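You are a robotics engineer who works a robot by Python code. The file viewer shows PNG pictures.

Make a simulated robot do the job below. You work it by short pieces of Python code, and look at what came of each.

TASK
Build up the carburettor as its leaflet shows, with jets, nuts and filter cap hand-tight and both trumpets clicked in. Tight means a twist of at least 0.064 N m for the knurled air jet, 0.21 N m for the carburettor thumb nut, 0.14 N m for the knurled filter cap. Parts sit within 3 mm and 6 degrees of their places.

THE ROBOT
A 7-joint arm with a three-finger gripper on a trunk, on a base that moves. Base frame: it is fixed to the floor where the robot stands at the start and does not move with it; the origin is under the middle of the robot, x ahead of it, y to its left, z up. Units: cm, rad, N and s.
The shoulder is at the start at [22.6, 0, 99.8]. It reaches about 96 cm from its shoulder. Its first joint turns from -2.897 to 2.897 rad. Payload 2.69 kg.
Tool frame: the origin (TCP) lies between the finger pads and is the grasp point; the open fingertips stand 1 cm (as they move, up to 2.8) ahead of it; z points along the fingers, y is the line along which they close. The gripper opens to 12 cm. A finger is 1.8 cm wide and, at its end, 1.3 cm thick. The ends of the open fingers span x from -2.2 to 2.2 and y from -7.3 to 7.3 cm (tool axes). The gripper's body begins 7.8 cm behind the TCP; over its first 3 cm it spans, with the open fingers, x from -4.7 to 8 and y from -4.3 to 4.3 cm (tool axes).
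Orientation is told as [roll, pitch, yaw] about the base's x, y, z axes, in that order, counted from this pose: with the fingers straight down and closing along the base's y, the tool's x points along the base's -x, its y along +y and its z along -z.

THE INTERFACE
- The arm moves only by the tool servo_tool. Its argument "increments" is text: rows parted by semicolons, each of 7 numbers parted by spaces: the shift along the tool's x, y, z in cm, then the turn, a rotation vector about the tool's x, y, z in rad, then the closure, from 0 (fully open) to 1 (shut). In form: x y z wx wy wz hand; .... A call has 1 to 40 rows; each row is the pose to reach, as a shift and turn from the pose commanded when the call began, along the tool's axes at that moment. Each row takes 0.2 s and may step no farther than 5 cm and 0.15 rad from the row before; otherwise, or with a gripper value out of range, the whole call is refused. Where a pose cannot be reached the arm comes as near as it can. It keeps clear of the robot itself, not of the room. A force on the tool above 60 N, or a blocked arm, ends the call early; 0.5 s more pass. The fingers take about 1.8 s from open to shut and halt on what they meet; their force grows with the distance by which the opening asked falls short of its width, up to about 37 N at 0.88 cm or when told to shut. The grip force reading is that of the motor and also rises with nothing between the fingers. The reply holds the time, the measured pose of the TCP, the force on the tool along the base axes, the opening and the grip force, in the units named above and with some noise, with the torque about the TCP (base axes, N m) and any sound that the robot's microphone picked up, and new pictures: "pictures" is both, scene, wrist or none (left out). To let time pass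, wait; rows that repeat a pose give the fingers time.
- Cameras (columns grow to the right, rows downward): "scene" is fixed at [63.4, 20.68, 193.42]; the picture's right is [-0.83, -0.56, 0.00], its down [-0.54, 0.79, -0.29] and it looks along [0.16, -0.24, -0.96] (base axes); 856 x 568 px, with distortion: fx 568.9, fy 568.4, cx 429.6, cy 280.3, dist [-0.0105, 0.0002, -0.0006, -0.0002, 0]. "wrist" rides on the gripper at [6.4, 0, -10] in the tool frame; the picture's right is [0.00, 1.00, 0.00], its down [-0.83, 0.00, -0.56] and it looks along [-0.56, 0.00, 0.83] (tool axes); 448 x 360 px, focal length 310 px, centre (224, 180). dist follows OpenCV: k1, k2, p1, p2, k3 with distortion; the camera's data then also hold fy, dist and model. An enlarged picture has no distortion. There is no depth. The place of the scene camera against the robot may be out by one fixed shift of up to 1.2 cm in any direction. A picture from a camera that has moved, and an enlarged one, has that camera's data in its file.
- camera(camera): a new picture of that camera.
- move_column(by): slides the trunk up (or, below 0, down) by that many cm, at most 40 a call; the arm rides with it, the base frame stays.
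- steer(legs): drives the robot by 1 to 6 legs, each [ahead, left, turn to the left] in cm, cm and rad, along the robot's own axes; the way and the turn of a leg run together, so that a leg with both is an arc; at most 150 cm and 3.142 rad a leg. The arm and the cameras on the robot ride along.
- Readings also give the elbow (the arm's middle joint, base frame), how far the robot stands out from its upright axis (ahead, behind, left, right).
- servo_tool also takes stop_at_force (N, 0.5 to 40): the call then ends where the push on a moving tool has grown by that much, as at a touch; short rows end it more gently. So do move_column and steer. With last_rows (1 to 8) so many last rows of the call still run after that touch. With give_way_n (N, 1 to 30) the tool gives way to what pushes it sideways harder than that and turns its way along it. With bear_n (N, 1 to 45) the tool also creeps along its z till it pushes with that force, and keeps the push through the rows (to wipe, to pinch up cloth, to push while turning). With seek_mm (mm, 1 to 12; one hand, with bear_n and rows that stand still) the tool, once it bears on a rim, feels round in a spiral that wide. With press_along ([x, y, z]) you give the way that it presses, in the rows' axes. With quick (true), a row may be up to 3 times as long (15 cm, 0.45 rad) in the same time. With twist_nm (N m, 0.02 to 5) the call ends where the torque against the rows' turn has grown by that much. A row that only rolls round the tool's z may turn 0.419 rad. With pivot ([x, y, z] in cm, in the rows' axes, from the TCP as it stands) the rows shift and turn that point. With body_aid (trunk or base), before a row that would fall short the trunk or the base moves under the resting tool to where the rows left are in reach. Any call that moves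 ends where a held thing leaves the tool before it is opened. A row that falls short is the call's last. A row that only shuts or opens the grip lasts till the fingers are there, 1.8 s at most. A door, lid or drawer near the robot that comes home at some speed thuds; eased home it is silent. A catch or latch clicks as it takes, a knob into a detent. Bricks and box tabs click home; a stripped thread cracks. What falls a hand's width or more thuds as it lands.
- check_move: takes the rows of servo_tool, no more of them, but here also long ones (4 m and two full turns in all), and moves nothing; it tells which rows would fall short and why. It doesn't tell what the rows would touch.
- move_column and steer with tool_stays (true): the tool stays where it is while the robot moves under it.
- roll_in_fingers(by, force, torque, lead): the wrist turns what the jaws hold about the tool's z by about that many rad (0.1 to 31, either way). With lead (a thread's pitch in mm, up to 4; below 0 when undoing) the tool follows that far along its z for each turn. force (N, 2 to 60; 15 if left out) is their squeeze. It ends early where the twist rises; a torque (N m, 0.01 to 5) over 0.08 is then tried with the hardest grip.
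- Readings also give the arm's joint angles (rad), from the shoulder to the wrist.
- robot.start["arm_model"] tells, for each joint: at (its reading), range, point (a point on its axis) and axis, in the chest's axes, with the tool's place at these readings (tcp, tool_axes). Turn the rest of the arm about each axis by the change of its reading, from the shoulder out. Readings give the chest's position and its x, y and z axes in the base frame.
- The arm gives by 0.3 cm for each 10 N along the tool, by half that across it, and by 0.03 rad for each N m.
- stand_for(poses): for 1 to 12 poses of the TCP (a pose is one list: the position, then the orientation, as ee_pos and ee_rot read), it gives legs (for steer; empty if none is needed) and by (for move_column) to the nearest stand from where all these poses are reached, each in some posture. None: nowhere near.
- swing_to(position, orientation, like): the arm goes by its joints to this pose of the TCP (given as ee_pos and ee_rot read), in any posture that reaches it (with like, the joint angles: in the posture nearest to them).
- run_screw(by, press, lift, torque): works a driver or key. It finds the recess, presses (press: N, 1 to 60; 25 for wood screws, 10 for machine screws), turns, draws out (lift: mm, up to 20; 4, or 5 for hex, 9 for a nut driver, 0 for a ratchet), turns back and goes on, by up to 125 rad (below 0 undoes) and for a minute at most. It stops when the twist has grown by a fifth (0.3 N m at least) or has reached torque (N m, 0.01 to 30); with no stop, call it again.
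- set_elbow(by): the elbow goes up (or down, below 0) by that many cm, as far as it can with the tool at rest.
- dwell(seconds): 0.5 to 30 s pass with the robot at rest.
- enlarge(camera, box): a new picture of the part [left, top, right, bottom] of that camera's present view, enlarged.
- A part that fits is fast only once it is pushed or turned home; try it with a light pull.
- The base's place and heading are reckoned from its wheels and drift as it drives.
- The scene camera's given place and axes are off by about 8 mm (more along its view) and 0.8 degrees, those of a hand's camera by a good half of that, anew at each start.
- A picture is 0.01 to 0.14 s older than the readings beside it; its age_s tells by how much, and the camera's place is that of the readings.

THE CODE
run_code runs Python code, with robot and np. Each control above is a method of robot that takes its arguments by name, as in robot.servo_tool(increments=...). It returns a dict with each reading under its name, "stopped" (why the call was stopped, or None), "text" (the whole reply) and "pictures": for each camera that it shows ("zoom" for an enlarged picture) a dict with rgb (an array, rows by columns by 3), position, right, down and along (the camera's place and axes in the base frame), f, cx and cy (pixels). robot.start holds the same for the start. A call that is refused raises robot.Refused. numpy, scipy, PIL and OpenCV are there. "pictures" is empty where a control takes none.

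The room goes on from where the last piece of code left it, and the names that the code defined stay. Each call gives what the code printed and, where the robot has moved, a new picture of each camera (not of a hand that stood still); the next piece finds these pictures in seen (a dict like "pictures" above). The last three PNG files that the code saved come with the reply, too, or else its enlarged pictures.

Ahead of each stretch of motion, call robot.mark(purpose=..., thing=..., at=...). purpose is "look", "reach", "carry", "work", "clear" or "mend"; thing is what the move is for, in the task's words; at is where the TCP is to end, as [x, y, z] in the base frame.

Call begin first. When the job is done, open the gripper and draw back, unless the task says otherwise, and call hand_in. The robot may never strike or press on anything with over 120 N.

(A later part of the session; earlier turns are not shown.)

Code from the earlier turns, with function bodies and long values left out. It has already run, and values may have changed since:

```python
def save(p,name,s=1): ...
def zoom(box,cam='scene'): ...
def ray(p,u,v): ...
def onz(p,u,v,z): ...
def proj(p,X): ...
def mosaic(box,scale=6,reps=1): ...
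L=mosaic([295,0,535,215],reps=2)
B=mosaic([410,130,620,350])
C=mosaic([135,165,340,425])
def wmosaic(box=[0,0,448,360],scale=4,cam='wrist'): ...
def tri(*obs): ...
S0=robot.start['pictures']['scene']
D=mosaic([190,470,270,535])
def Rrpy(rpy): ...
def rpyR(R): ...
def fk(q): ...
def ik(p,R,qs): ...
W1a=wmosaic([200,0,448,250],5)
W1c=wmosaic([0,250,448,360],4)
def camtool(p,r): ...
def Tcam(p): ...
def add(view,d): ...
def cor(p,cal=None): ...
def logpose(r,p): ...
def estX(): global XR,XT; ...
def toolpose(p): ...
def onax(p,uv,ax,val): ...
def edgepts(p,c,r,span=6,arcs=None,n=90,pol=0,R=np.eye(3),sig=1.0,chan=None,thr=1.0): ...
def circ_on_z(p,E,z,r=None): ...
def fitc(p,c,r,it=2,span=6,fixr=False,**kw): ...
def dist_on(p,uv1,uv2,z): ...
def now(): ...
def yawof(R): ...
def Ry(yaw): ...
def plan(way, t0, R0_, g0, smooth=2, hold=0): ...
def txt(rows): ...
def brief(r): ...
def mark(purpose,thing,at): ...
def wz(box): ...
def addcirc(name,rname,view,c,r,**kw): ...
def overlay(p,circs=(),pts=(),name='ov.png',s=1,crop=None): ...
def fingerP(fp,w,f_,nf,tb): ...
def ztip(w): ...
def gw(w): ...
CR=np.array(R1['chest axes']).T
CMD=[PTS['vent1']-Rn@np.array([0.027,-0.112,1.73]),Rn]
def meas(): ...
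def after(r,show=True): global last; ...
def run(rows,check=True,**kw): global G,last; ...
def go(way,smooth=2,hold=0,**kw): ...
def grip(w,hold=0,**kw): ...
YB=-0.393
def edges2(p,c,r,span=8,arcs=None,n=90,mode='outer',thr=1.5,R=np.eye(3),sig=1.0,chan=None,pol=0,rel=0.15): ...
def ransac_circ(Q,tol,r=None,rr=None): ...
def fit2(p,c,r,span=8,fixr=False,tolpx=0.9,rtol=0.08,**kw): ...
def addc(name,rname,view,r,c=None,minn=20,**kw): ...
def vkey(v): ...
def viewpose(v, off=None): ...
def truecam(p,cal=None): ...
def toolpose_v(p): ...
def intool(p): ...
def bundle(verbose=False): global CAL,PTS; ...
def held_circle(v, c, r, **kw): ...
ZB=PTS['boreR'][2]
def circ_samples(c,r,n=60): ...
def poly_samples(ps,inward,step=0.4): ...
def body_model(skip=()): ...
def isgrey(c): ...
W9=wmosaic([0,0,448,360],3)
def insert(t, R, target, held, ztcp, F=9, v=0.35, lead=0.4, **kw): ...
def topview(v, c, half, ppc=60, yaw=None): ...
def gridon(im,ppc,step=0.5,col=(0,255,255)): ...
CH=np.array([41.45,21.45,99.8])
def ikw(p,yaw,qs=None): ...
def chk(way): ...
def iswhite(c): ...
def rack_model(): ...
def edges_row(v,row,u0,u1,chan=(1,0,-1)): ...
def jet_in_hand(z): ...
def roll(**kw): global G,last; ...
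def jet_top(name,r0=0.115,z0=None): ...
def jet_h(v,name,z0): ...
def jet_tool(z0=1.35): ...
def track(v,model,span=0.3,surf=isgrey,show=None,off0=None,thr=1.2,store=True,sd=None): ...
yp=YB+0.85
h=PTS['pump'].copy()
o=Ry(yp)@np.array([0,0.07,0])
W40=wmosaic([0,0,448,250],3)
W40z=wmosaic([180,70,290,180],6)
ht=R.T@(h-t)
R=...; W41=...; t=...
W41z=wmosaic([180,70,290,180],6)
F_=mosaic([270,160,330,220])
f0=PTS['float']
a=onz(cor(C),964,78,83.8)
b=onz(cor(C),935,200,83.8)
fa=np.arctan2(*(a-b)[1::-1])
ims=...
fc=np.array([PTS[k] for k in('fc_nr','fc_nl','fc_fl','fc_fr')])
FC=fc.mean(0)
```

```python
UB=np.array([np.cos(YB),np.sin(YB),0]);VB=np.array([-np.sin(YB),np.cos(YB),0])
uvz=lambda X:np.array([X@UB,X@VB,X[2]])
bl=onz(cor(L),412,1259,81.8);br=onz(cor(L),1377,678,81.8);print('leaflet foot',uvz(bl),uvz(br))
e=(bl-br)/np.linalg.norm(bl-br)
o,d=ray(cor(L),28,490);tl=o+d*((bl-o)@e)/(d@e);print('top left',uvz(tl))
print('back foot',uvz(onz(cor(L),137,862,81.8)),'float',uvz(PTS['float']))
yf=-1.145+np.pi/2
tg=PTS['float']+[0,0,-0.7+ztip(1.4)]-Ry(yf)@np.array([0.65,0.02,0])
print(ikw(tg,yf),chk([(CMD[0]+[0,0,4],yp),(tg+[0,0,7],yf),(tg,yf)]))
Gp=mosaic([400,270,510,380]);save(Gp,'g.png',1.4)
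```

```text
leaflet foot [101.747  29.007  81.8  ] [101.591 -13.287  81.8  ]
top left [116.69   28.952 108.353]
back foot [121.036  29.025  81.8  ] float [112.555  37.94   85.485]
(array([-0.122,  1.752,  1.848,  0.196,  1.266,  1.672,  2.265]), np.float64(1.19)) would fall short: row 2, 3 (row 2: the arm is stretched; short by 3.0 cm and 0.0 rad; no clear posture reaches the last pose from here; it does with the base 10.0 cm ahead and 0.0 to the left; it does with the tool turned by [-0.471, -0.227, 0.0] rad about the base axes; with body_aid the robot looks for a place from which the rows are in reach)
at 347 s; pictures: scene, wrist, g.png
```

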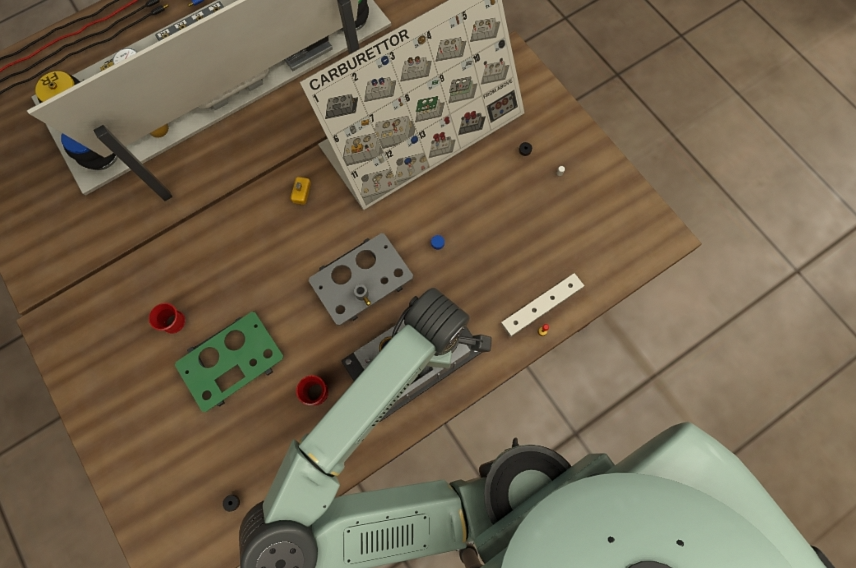

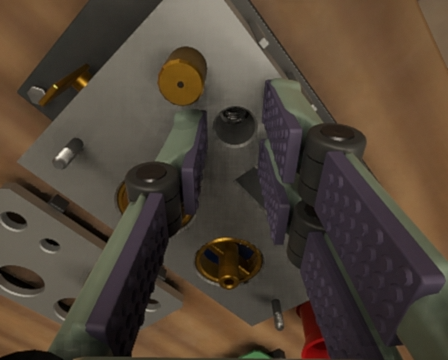

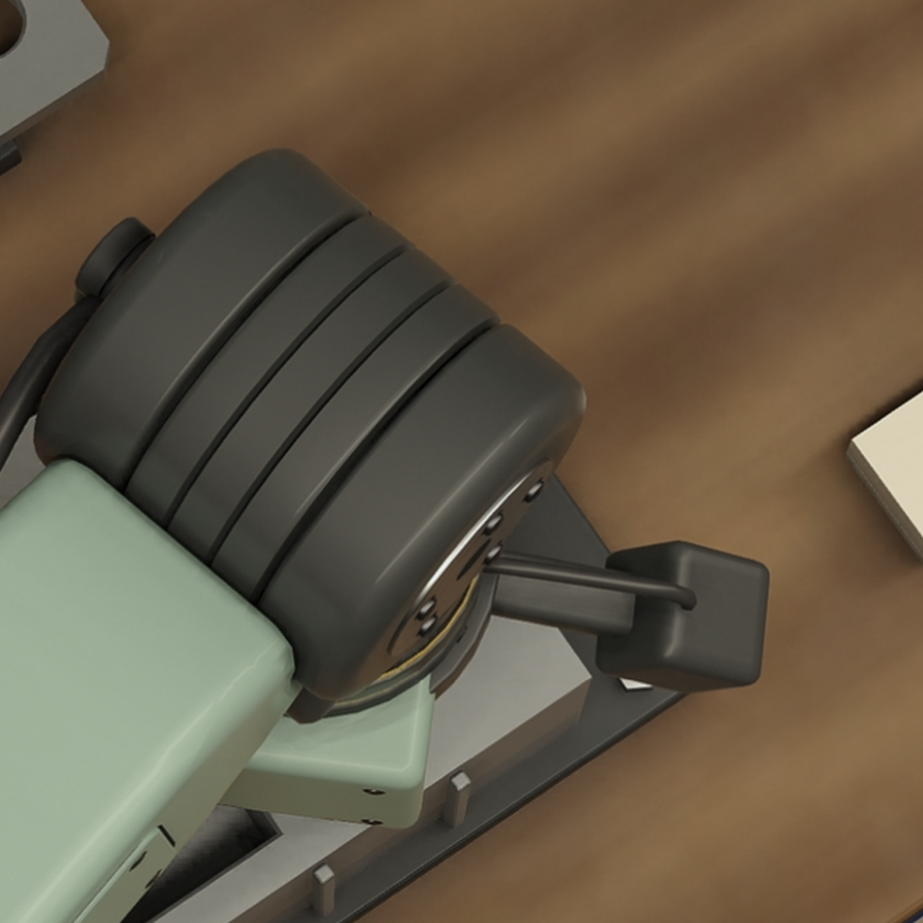

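```python
print('edge',uvz(onz(cor(S0|{'id':'scene'}),500,380,81.8)),'shoulder',uvz(CH+CR@[10,0,0]))
tr2=onz(cor(C),164,910,PTS['tr1'][2]);nut2=onz(cor(D),236,205,PTS['nut1'][2]);filt=onz(cor(B),909,232,84.2)
print(uvz(tr2),uvz(nut2),uvz(filt))
boss=PTS['pump']+VB*5.2
tests={'float':(tg,yf),'float+5':(tg+[0,0,5],yf),'tr2':(tr2+[0,0,0.5],YB+0.6),'tr2+6':(tr2+[0,0,6],YB+0.6),'nut1':(PTS['nut1']+[0,0,5],YB-0.3),'pump':(np.r_[PTS['pump'][:2],92.6],YB+0.85),'chamber':(np.r_[FC[:2],91.7]+UB*.65,YB),'boss':(np.r_[boss[:2],94.8],YB),'plung':(PTS['plung']+[0,0,1.7],YB)}
qn=np.array([-0.9,1.8,1.2,1.9,1.2,1.65,1.8])
for du,dv,dz in[(4,0,0),(4,2,0),(4.5,1.5,-2),(5,0,-2)]:
    print('step',du,dv,dz)
    for k,(p_,y) in tests.items():
        q,e=ikw(np.array(p_)-UB*du-VB*dv-[0,0,dz],y,qn);print('   %-8s'%k,e,q)
```

```text
edge [56.437 26.02  81.8  ] shoulder [40.075 35.782 99.803]
[102.067  73.556  87.074] [65.417 79.583 83.742] [ 85.171 -10.407  84.2  ]
step 4 0 0
   float    0.0 [-0.392  1.731  1.538  0.717  1.489  1.713  1.999]
   float+5  0.0 [-0.336  1.798  1.523  0.599  1.48   1.785  2.054]
   tr2      0.0 [-0.918  1.727  1.529  0.691  1.502  1.719  2.769]
   tr2+6    0.0 [-0.85   1.802  1.515  0.548  1.496  1.797  2.838]
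   nut1     0.0 [0.231 1.754 1.515 0.972 1.449 1.719 2.233]
   pump     0.19 [-1.288  1.821  0.979  2.546  0.938  1.67   0.934]
   chamber  0.07 [-1.367  1.6    0.963  2.546  1.031  1.871  1.879]
   boss     0.0 [-1.37   1.657  0.872  2.508  0.931  1.885  1.876]
   plung    0.0 [-0.426  2.028  1.267  2.5    1.061  1.377  1.057]
step 4 2 0
   float    0.0 [-0.365  1.731  1.538  0.722  1.488  1.712  1.967]
   float+5  0.0 [-0.311  1.798  1.523  0.605  1.478  1.785  2.022]
   tr2      0.0 [-0.948  1.728  1.52   0.799  1.492  1.717  2.69 ]
   tr2+6    0.0 [-0.896  1.801  1.498  0.685  1.478  1.795  2.742]
   nut1     0.0 [0.306 1.751 1.522 0.87  1.462 1.723 2.262]
   pump     0.02 [-1.286  1.949  1.003  2.546  0.9    1.546  0.939]
   chamber  0.22 [-1.265  1.579  0.952  2.546  1.03   1.896  1.776]
   boss     0.0 [-1.314  1.694  0.88   2.513  0.919  1.847  1.814]
   plung    0.0 [-0.35   2.027  1.301  2.453  1.077  1.381  1.033]
step 4.5 1.5 -2
   float    0.0 [-0.382  1.759  1.527  0.736  1.475  1.739  1.966]
   float+5  0.0 [-0.32   1.826  1.514  0.604  1.469  1.812  2.028]
   tr2      0.0 [-0.951  1.754  1.508  0.78   1.485  1.745  2.708]
   tr2+6    0.0 [-0.887  1.829  1.492  0.643  1.475  1.824  2.772]
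   nut1     0.0 [0.29  1.78  1.509 0.895 1.444 1.748 2.248]
   pump     0.0 [-1.325  1.965  0.934  2.523  0.836  1.576  0.969]
   chamber  0.0 [-1.336  1.674  0.91   2.529  0.952  1.841  1.835]
   boss     0.0 [-1.318  1.705  0.817  2.483  0.862  1.885  1.816]
   plung    0.0 [-0.392  2.083  1.236  2.447  0.995  1.376  1.064]
step 5 0 -2
   float    0.0 [-0.427  1.759  1.524  0.781  1.47   1.737  1.965]
   float+5  0.0 [-0.371  1.826  1.508  0.661  1.46   1.81   2.021]
   tr2      0.0 [-0.954  1.754  1.512  0.742  1.489  1.746  2.75 ]
   tr2+6    0.0 [-0.883  1.829  1.499  0.593  1.482  1.825  2.82 ]
   nut1     0.0 [0.226 1.782 1.5   0.996 1.429 1.743 2.209]
   pump     0.0 [-1.38   1.932  0.912  2.539  0.833  1.604  1.004]
   chamber  0.0 [-1.385  1.643  0.893  2.537  0.949  1.871  1.876]
   boss     0.0 [-1.364  1.674  0.799  2.49   0.859  1.916  1.853]
   plung    0.0 [-0.445  2.09   1.201  2.489  0.973  1.366  1.071]
at 347 s; pictures: none, as the robot has not moved
```

```python
du,dv=3.6,0.6
P1=tg-UB*du-VB*dv+[0,0,4.0]
mark('reach','float',tg)
t=CMD[0]
r=go([(t+[0,0,3.3],None,None,1.7),(np.r_[t[:2]*0.45+P1[:2]*0.55,95.3],yf,gw(3.0)),(P1,yf,gw(3.0))])
if r is not None:
    r=robot.steer(legs=[[du,dv,0]]);last=r
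    CMD[0]=CMD[0]+CR@np.array([du,dv,0]);after(r);print(r['robot x, y, heading'],r['chest position'])
    W42=wmosaic([130,0,350,180],4);save(W42,'z.png')
    t,R=toolpose_v(W42);ft=R.T@(PTS['float']-t);print(ft)
    save(gridon(topview(intool(W42),[0.65,0,ft[2]],3.4,100,yaw=0),100,.5),'tv.png')
```

```text
cmd [115.548  -6.982  91.5  ] [0.    0.    0.426] meas-cmd [0.024 0.044 0.042] [0.003 0.008 0.003]
   F [0.1, 0.8, 0.3] M [-0.01, 0.04, 0.0] w 2.87 ff 0.1 t 350.2 stopped None
   q [-0.307, 1.787, 1.555, 0.562, 1.464, 1.768, 2.061] elbow [85.59, 11.46, 107.94] trunk [-57.8, 3.6]
    ["joints allow a turn about the tool's z of: [0.873, -5.061]"]
cmd [119.111  -7.773  91.501] [0.    0.    0.426] meas-cmd [0.013 0.114 0.154] [0.001 0.003 0.004]
   F [-0.5, 0.8, -1.0] M [-0.04, 0.01, -0.02] w 2.87 ff 0.1 t 351.5 stopped None
   q [-0.312, 1.787, 1.553, 0.572, 1.464, 1.765, 2.056] elbow [88.91, 10.84, 108.13] trunk [-57.8, 3.5]
[33.2, 24.71, -0.379] [44.96, 20.7, 100.0]
[ 0.674 -0.063  6.127]
at 351 s; pictures: scene, wrist, z.png, tv.png
```

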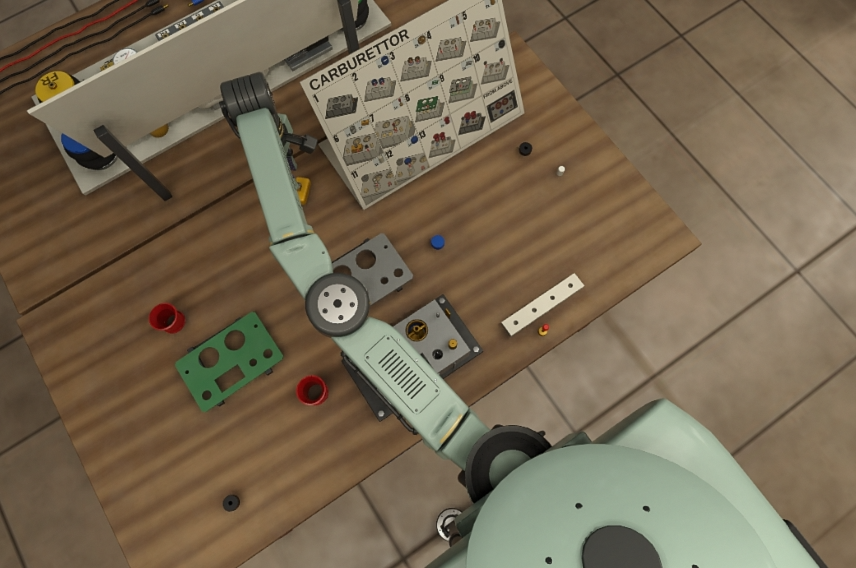

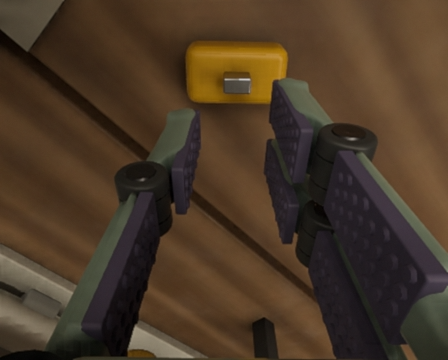

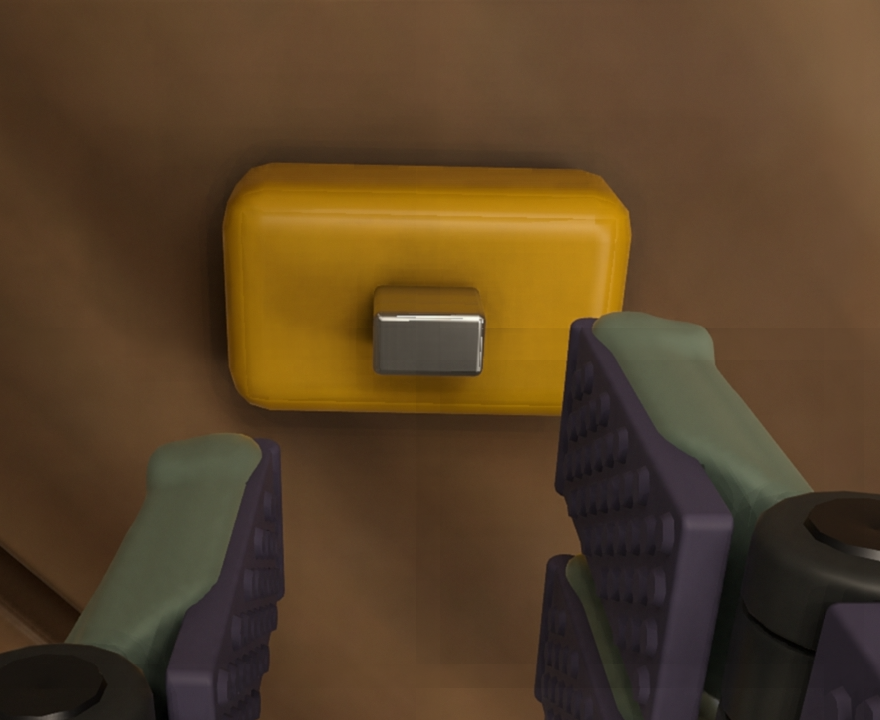

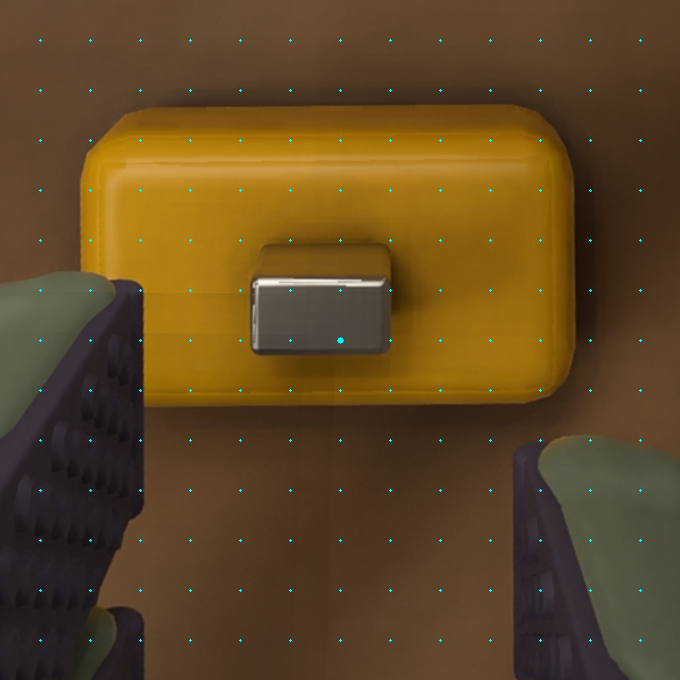

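```python
CH=CH+CR@np.array([du,dv,0])
tgt=CMD[0]+CMD[1]@np.array([0.24,0.175,4.08])
r=go([(tgt+[0,0,1.8],None,gw(2.6),1.3),(tgt,None,None,1.0)])
W43=wmosaic([150,30,320,180],6);save(W43,'z.png')
save(gridon(topview(intool(W43),[0.65,0,2.03],1.5,200,yaw=0),200,.2),'tv.png')
```

```text
cmd [118.82   -7.713  87.421] [0.    0.    0.426] meas-cmd [0.049 0.017 0.084] [0.    0.003 0.003]
   F [0.4, 0.8, 0.6] M [0.02, -0.01, 0.01] w 2.58 ff 0.1 t 353.1 stopped None
   q [-0.375, 1.733, 1.56, 0.705, 1.47, 1.703, 1.991] elbow [89.68, 13.23, 106.14] trunk [-57.8, 3.5]
    ["joints allow a turn about the tool's z of: [0.873, -5.061]"]
at 353 s; pictures: scene, wrist, z.png, tv.png
```

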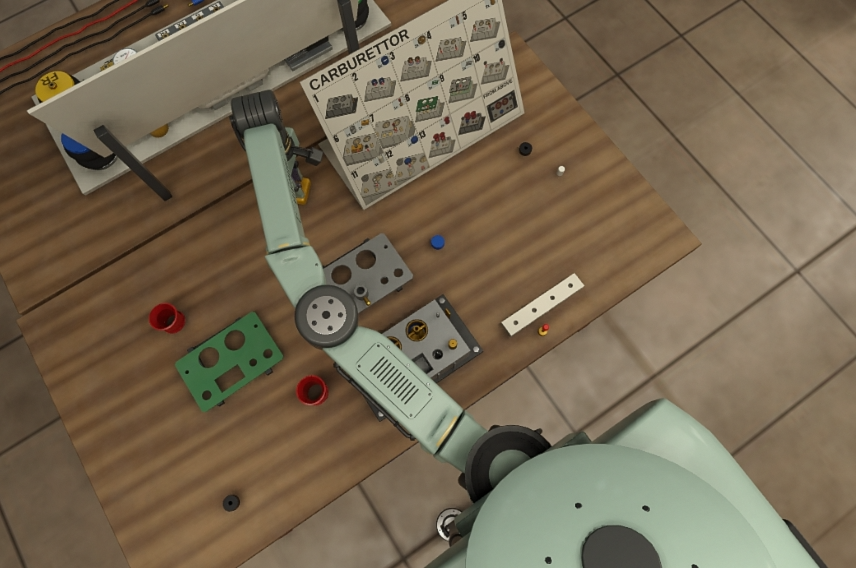

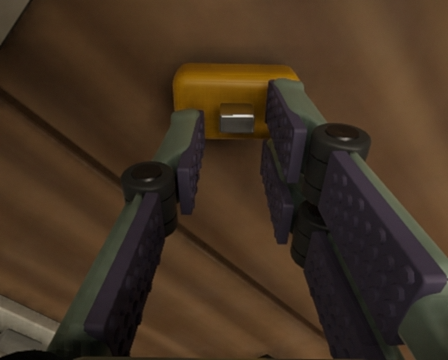

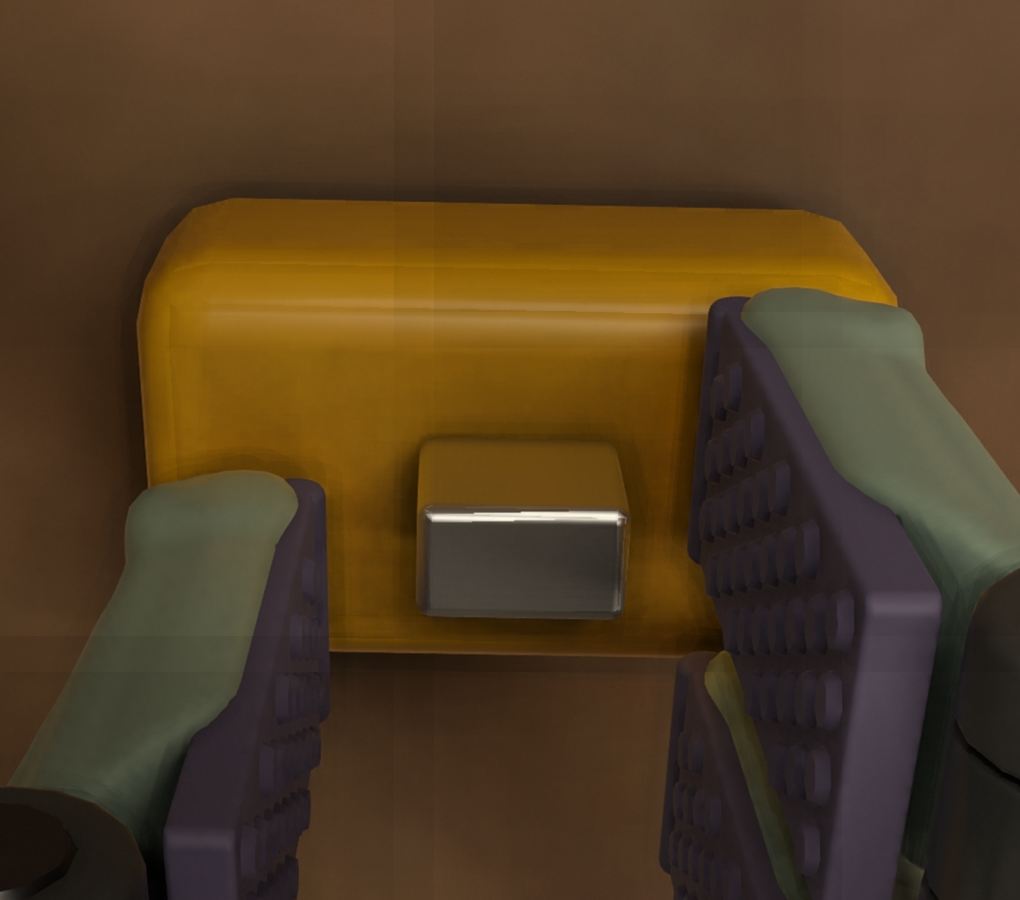

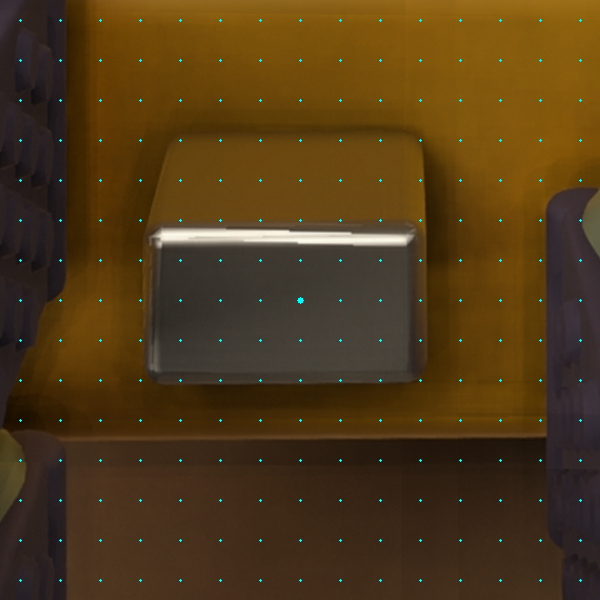

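```python
s=[-0.03,0.05,0.0,0,0,0]
r=run([s+[gw(2.0)],s+[gw(1.0)],s+[gw(1.0)]])
W44=wmosaic([150,30,320,180],6)
if 1.2<r['gripper_width']<1.55:
    t=CMD[0];o=Ry(YB)@np.array([0.65,0.02,0]);h=FC.copy()
    mark('carry','float',h-o+[0,0,3.0])
    r=go([(t+[0,0,3.2],None,None,1.6),(np.r_[t[:2]*0.55+h[:2]*0.45,95.5],YB+0.5,None),(np.r_[t[:2]*0.28+h[:2]*0.72,97.6],YB+0.2,None),(np.r_[(h-o)[:2]*0.98+t[:2]*0.02,97.6],YB,None),(h-o+[0,0,6.3],YB,None,1.0)])
    W45=wmosaic([0,0,448,250],3);t,R=track(W45,body_model(['jetL','jetR']),span=0.45,show='ov.png')
    print(t,rpyR(R),'chamber in tool',R.T@(h-t))
    W45z=wmosaic([150,30,320,180],6)
    save(np.hstack([W44['rgb'],W45z['rgb']]),'z.png',0.8)
```

```text
cmd [118.827  -7.655  87.421] [0.    0.    0.426] meas-cmd [-0.105  0.123  0.098] [-0.     0.002  0.003]
   F [0.7, 0.3, -0.3] M [0.0, -0.02, -0.01] w 1.43 ff 16.3 t 354.9 stopped None
   q [-0.38, 1.733, 1.56, 0.712, 1.47, 1.702, 1.99] elbow [90.08, 13.39, 106.01] trunk [-57.8, 3.5]
    ['mean force: [0.23, -0.13, 0.08]', "joints allow a turn about the tool's z of: [0.873, -5.061]"]
cmd [76.818 10.49  95.118] [ 0.     0.    -0.393] meas-cmd [ 0.069 -0.055  0.119] [-0.002  0.004  0.008]
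   F [-0.2, -0.4, -0.6] M [0.03, 0.0, 0.0] w 1.43 ff 15.9 t 359.3 stopped None
   q [-1.428, 1.796, 0.937, 2.484, 0.92, 1.747, 1.953] elbow [74.36, 45.47, 110.22] trunk [-57.8, 3.5]
    ["joints allow a turn about the tool's z of: [1.222, -0.524]"]
track: 170/188 inl, rms 0.38 off [-0.102  0.056 -0.057 -0.206  0.014 -0.163]
[76.893 10.493 95.247] [-0.002  0.005 -0.385] chamber in tool [0.683 0.007 6.433]
at 359 s; pictures: scene, wrist, ov.png, z.png
```

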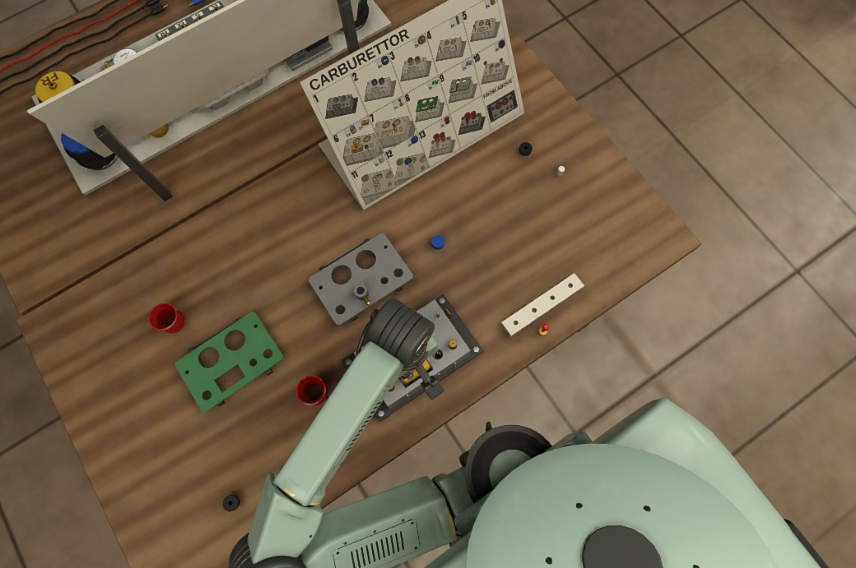

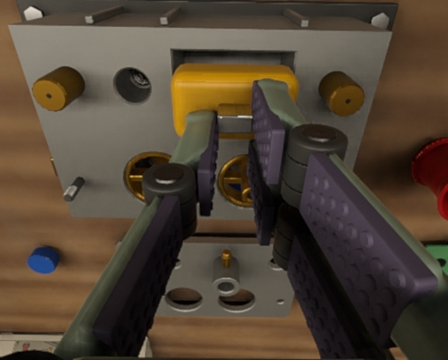

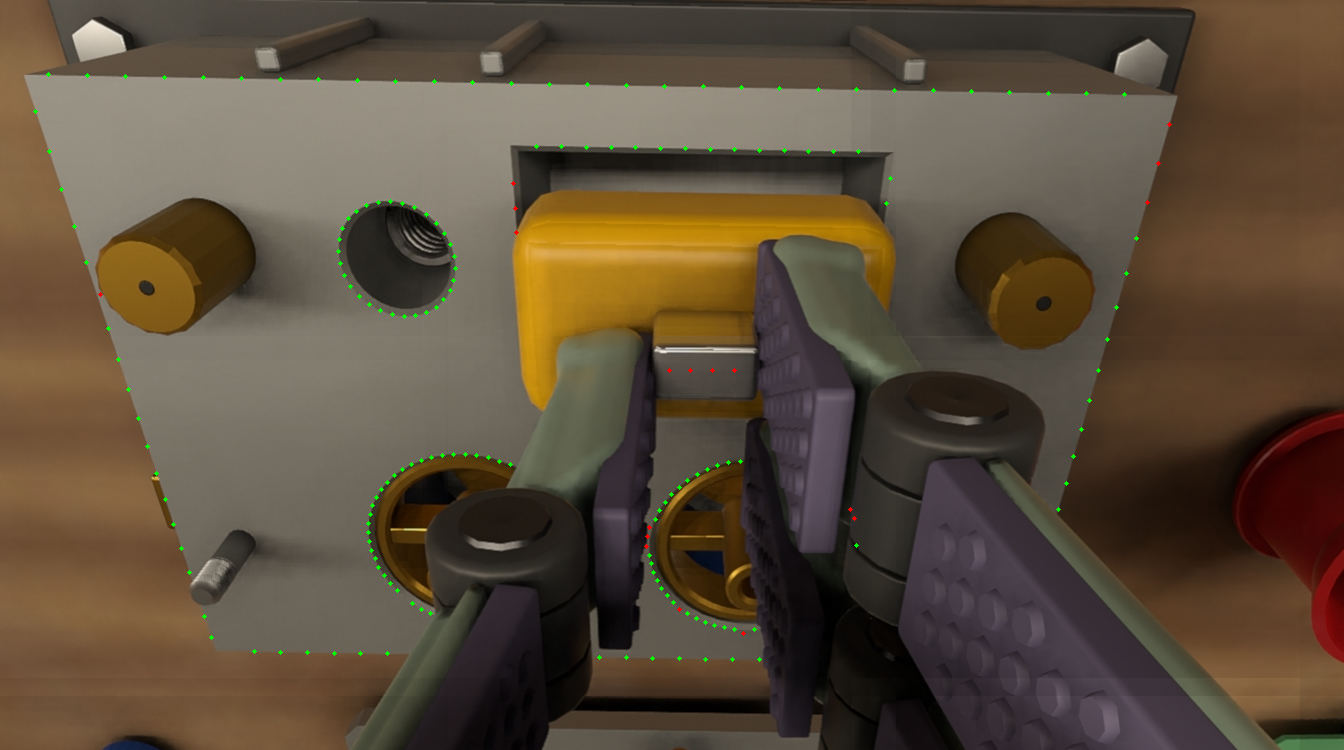

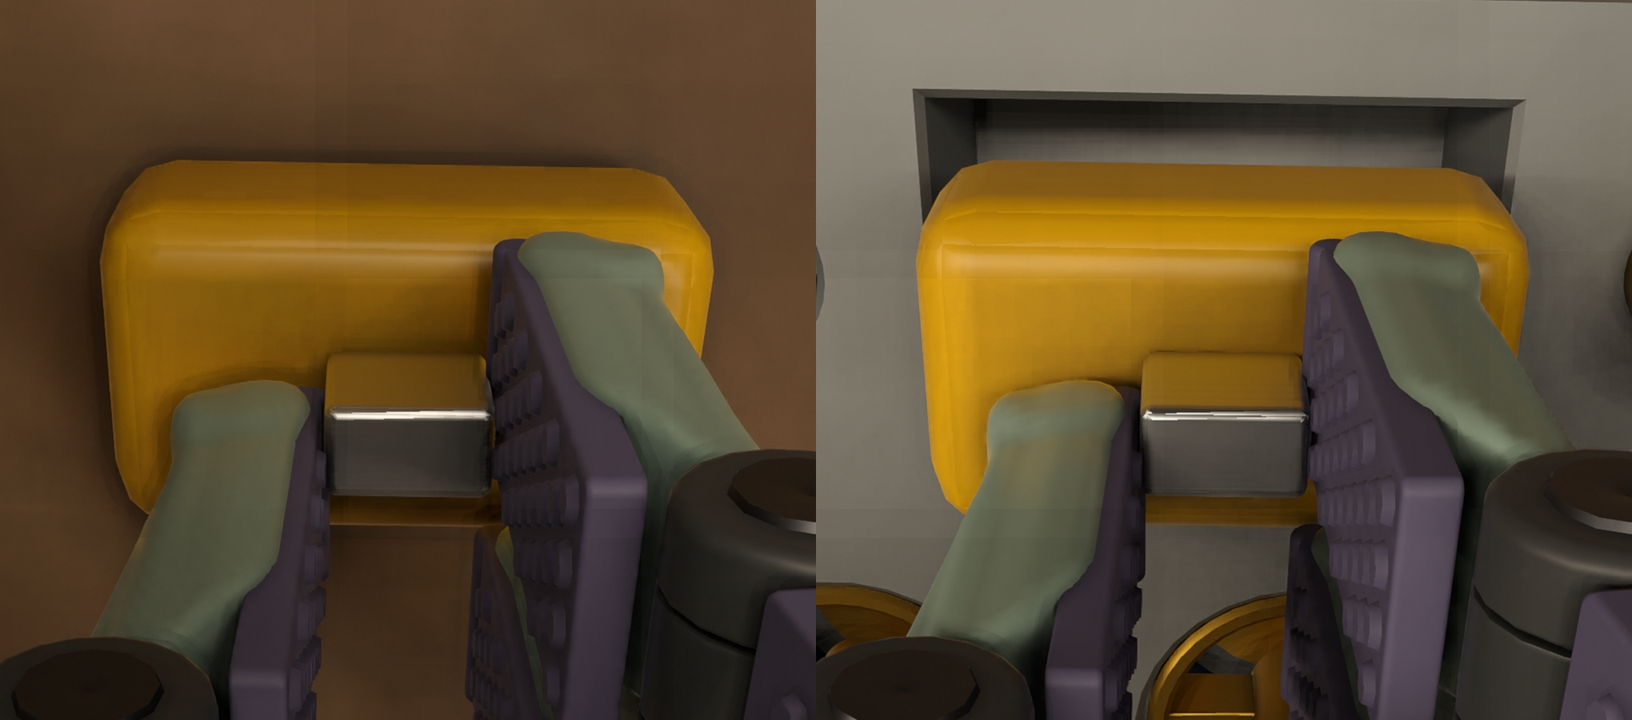

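```python
r=insert(t,R,h,[0.63,0.03,5.7],ZB+2.73+0.17,F=3,v=0.4,lead=0.4)
if r is not None:
  W46=wmosaic([0,0,448,250],3);t,R=track(W46,body_model(['jetL','jetR']));ht=R.T@(h-t);print(t,ht)
  if ht[2]<3.2:
    CMD[0]=t.copy();CMD[1]=Ry(YB)
    mark('clear','float',CMD[0]+[0,0,0.3])
    r=run([[0,0,0,0,0,0,gw(1.9)],[0,0,-0.15,0,0,0,gw(2.4)]])
    W46=wmosaic([0,0,448,250],3);t,R=track(W46,body_model(['jetL','jetR']))
  save(W46,'z.png')
  save(np.hstack([gridon(topview(cor(W46),np.r_[FC[:2],z],(3.4,2.4),100),100,.5) for z in(ZB-4+3.69,ZB-2.2)]),'tv.png')
```

```text
cmd [76.831 10.492 91.717] [ 0.     0.    -0.393] meas-cmd [-0.032 -0.151  0.172] [-0.003  0.005  0.008]
   F [0.1, -0.1, -0.1] M [0.0, -0.01, -0.01] w 1.43 ff 16.7 t 362.0 stopped None
   q [-1.436, 1.766, 1.023, 2.539, 1.0, 1.698, 1.946] elbow [74.42, 45.81, 108.55] trunk [-57.8, 3.5]
    ["joints allow a turn about the tool's z of: [1.222, -0.698]"]
track: 141/158 inl, rms 0.45 off [-0.063  0.098 -0.025 -0.222 -0.063 -0.23 ]
[76.845 10.446 91.784] [0.677 0.062 2.969]
cmd [76.845 10.446 91.934] [ 0.     0.    -0.393] meas-cmd [-0.02  -0.098  0.123] [-0.003  0.004  0.008]
   F [0.3, -0.3, 0.8] M [-0.01, 0.01, 0.01] w 2.36 ff 0.1 t 363.2 stopped None
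   q [-1.436, 1.768, 1.018, 2.538, 0.995, 1.702, 1.946] elbow [74.24, 45.92, 109.1] trunk [-57.8, 3.5]
    ["joints allow a turn about the tool's z of: [1.222, -0.698]"]
track: 158/177 inl, rms 0.45 off [ 0.056  0.031 -0.067 -0.195 -0.094  0.098]
at 363 s; pictures: scene, wrist, z.png, tv.png
```

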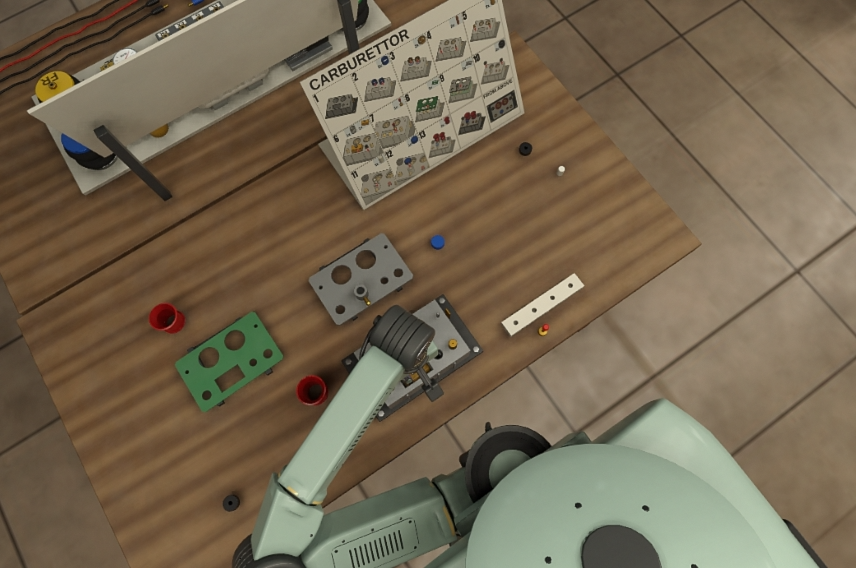

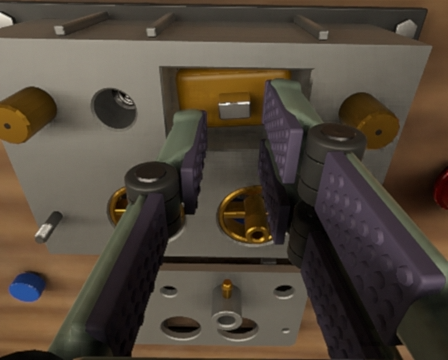

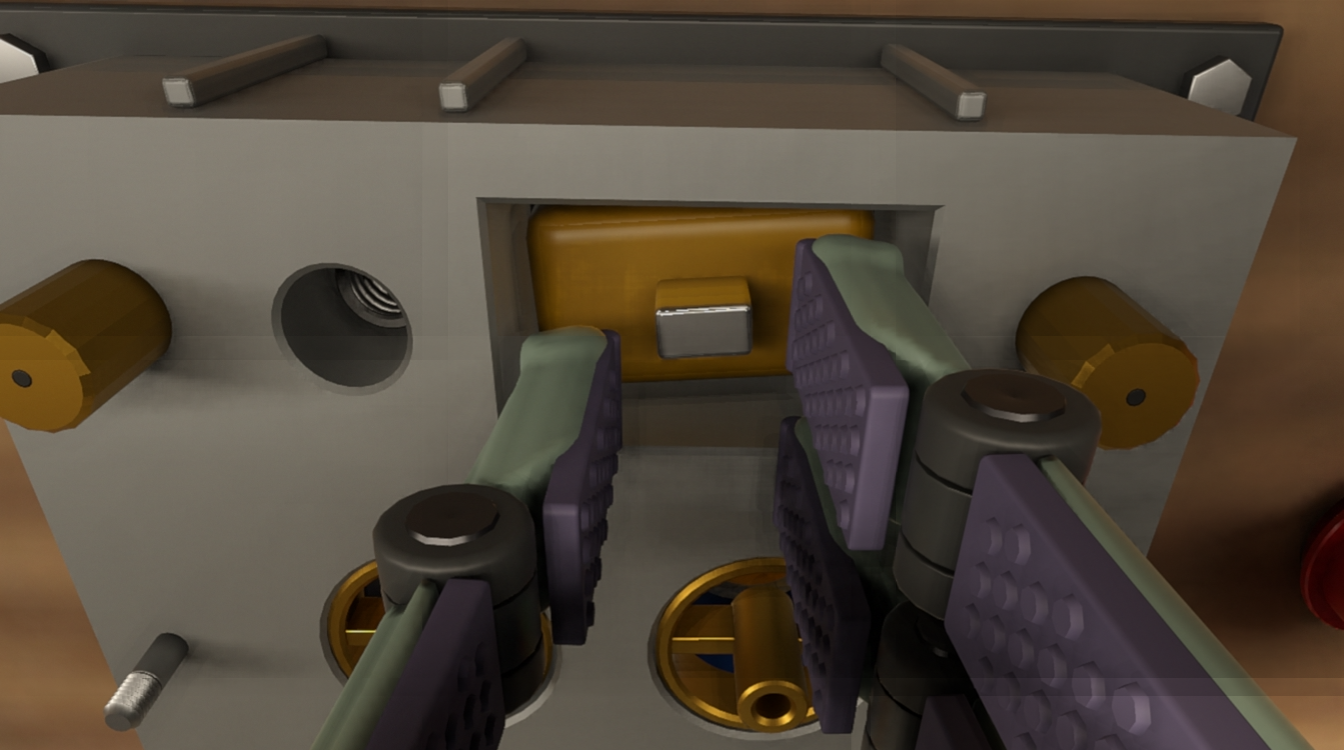

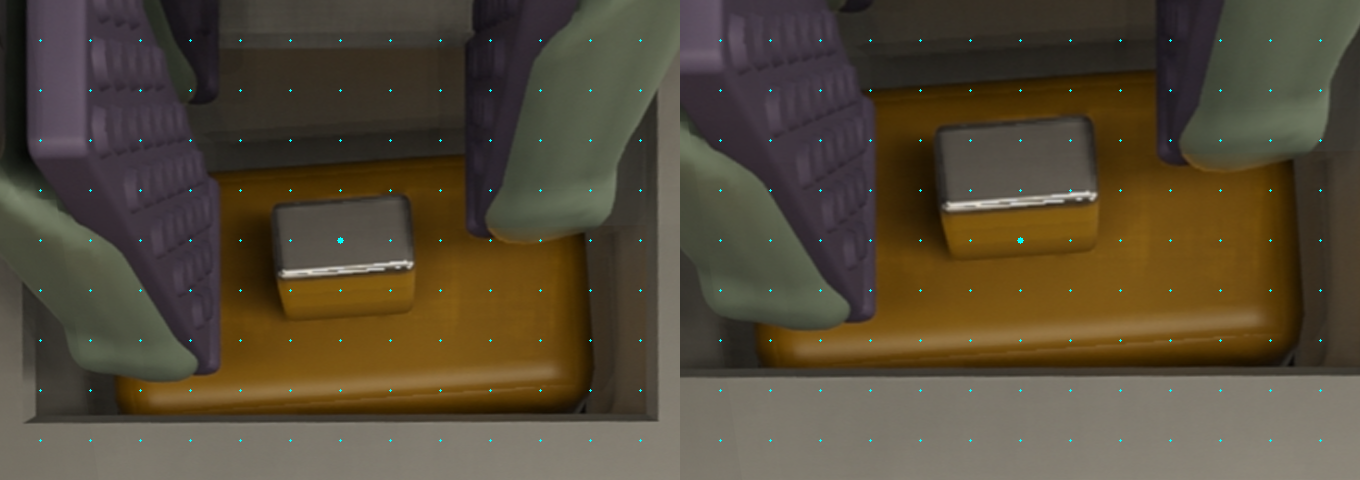

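```python
CMD[0]=t.copy();CMD[1]=Ry(YB+0.004)
yk=YB+0.1
tg=np.r_[PTS['plung'][:2],86.3-0.9+ztip(1.0)]-Ry(yk)@np.array([0,0.09,0])+[0.05,0.05,0.08]
mark('reach','pump plunger',tg)
t=CMD[0]
r=go([(t+[0,0,3.0],None,None,1.5),(np.r_[t[:2]*0.55+tg[:2]*0.45,95.2]+UB*1.5,YB+0.05,gw(2.8)),(tg+[0,0,3.8],yk,gw(2.8),3.0),(tg,None,None,1.3)])
if r is not None:
    W47=wmosaic([150,30,320,180],6);save(W47,'z.png')
    W47f=wmosaic([0,100,448,300],3);t,R=track(W47f,rack_model(),surf=iswhite,show='ov.png',thr=2)
    pt=R.T@(np.r_[PTS['plung'][:2],86.3]-t);print(t,pt)
    save(np.hstack([gridon(topview(intool(W47),[0,0,z],1.3,150,yaw=0),150,.2) for z in(pt[2],pt[2]+3.7)]),'tv.png')
```

```text
cmd [ 60.204 -10.276  88.162] [ 0.     0.    -0.293] meas-cmd [-0.085 -0.158  0.067] [ 0.002  0.002 -0.003]
   F [-0.2, 0.5, 0.0] M [0.0, 0.01, -0.01] w 2.71 ff 0.1 t 366.7 stopped None
   q [-0.344, 1.874, 1.241, 2.466, 1.124, 1.531, 0.89] elbow [88.28, 12.31, 111.79] trunk [-57.8, 3.5]
    ["joints allow a turn about the tool's z of: [2.269, -4.014]"]
track: 90/98 inl, rms 0.41 off [-0.056  0.006 -0.188  0.145  0.001 -0.141]
[ 60.102 -10.381  87.999] [-0.036  0.152  1.699]
at 367 s; pictures: scene, wrist, z.png, ov.png, tv.png
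```

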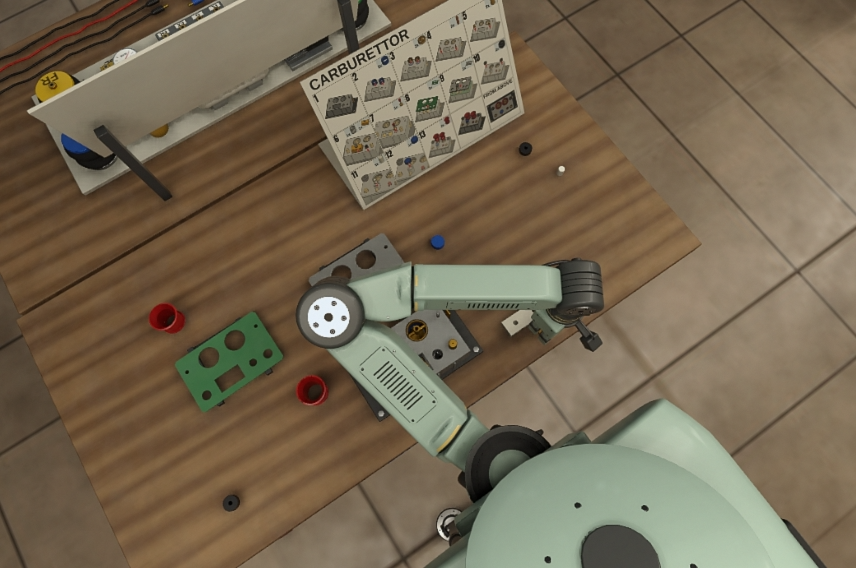

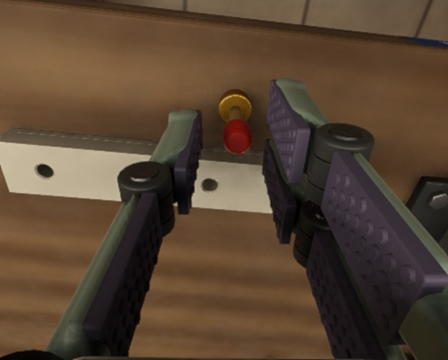

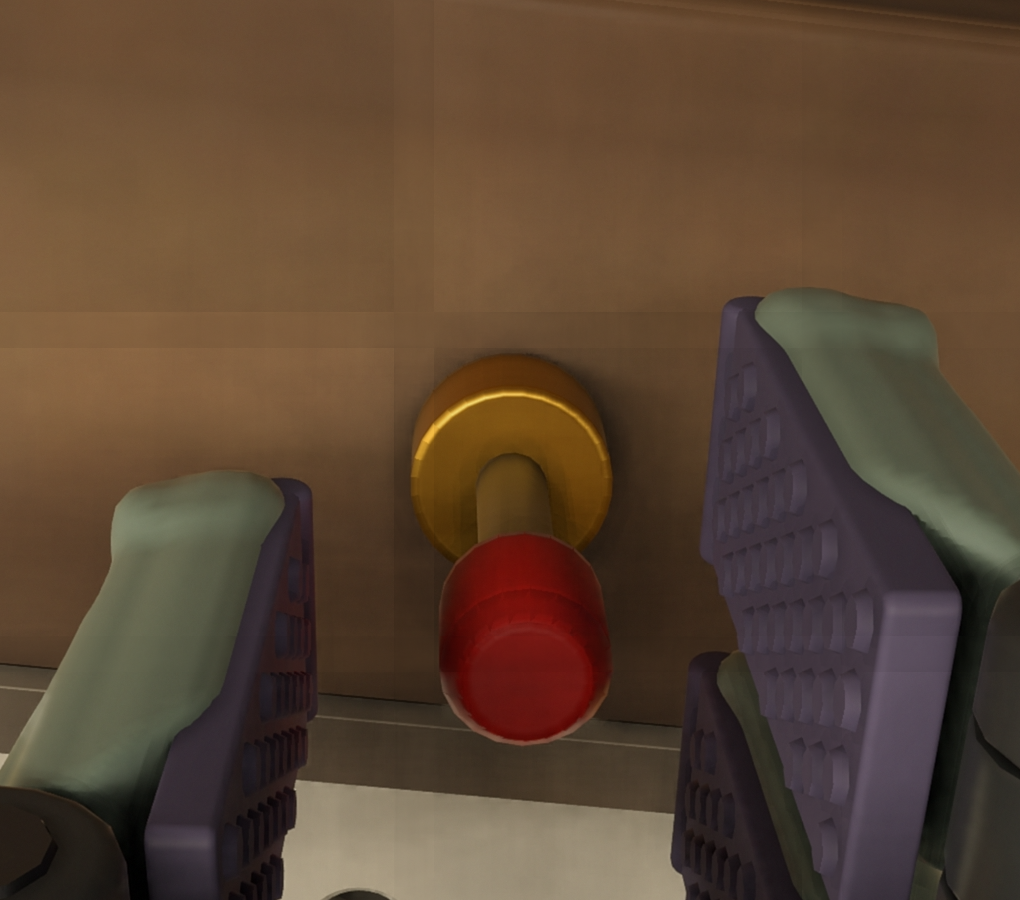

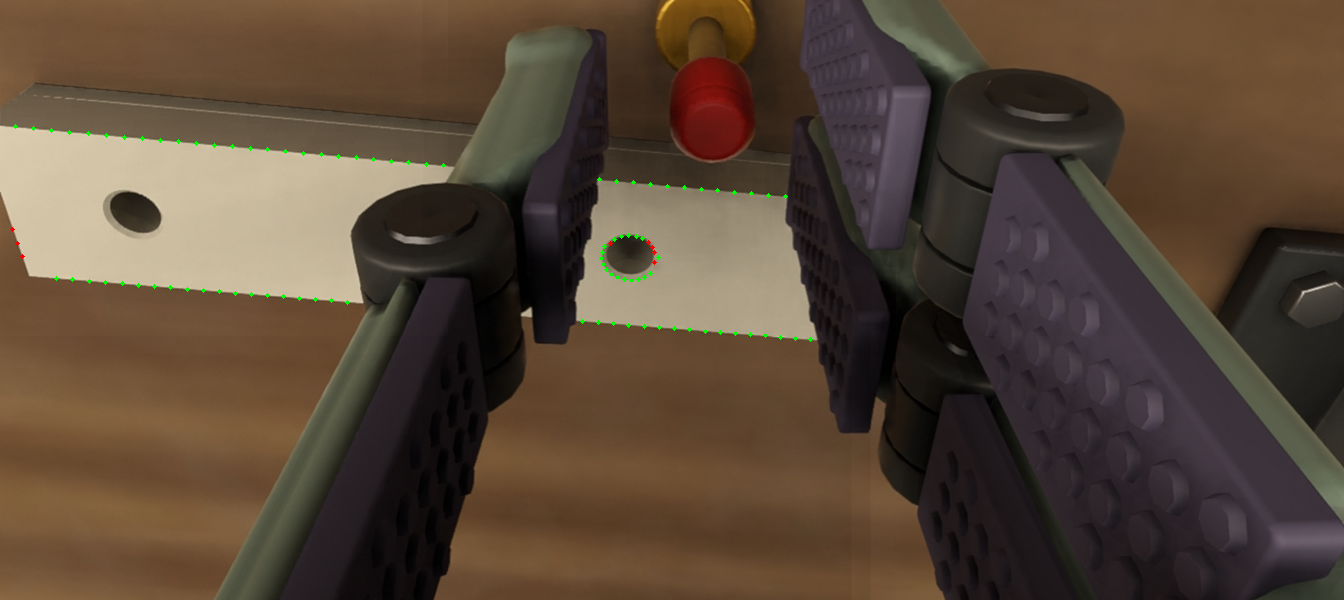

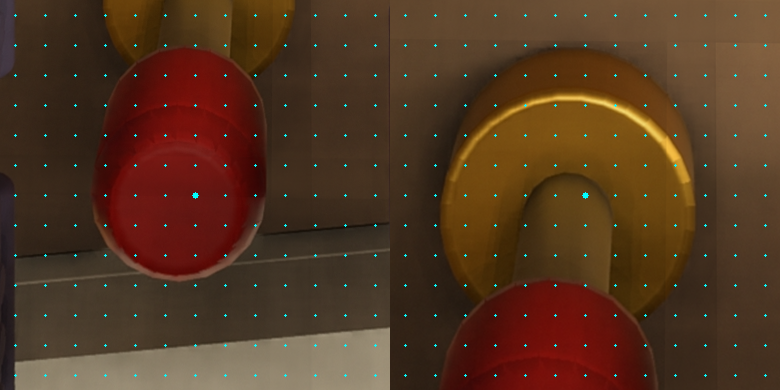

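```python
CMD[0]=t.copy()
s=[-0.1,0.03,-0.08,0,0,0]
r=run([s+[gw(1.7)],s+[gw(0.72)],s+[gw(0.72)]])
W48=wmosaic([150,30,320,180],6);save(W48,'z.png')
W48f=wmosaic([0,100,448,300],3);t,R=track(W48f,rack_model(),surf=iswhite,thr=2)
pt=R.T@(np.r_[PTS['plung'][:2],86.3]-t);print(t,pt)
save(np.hstack([gridon(topview(intool(W48),[0,0,z],1.3,150,yaw=0),150,.2) for z in(pt[2],pt[2]+3.7)]),'tv.png')
```

```text
cmd [ 60.207 -10.381  88.079] [ 0.     0.    -0.293] meas-cmd [-0.077 -0.003  0.229] [ 0.001  0.003 -0.003]
   F [0.2, 0.7, 0.5] M [0.02, 0.03, 0.0] w 1.03 ff 21.9 t 367.8 stopped None
   q [-0.349, 1.873, 1.237, 2.466, 1.122, 1.534, 0.894] elbow [88.31, 12.5, 111.68] trunk [-57.8, 3.5]
    ['mean force: [0.13, -0.01, -0.35]', "joints allow a turn about the tool's z of: [2.269, -4.014]"]
track: 70/73 inl, rms 0.33 off [-0.045 -0.027 -0.173  0.154 -0.021 -0.2  ]
[ 60.165 -10.425  88.092] [0.033 0.177 1.793]
at 368 s; pictures: scene, wrist, z.png, tv.png
```

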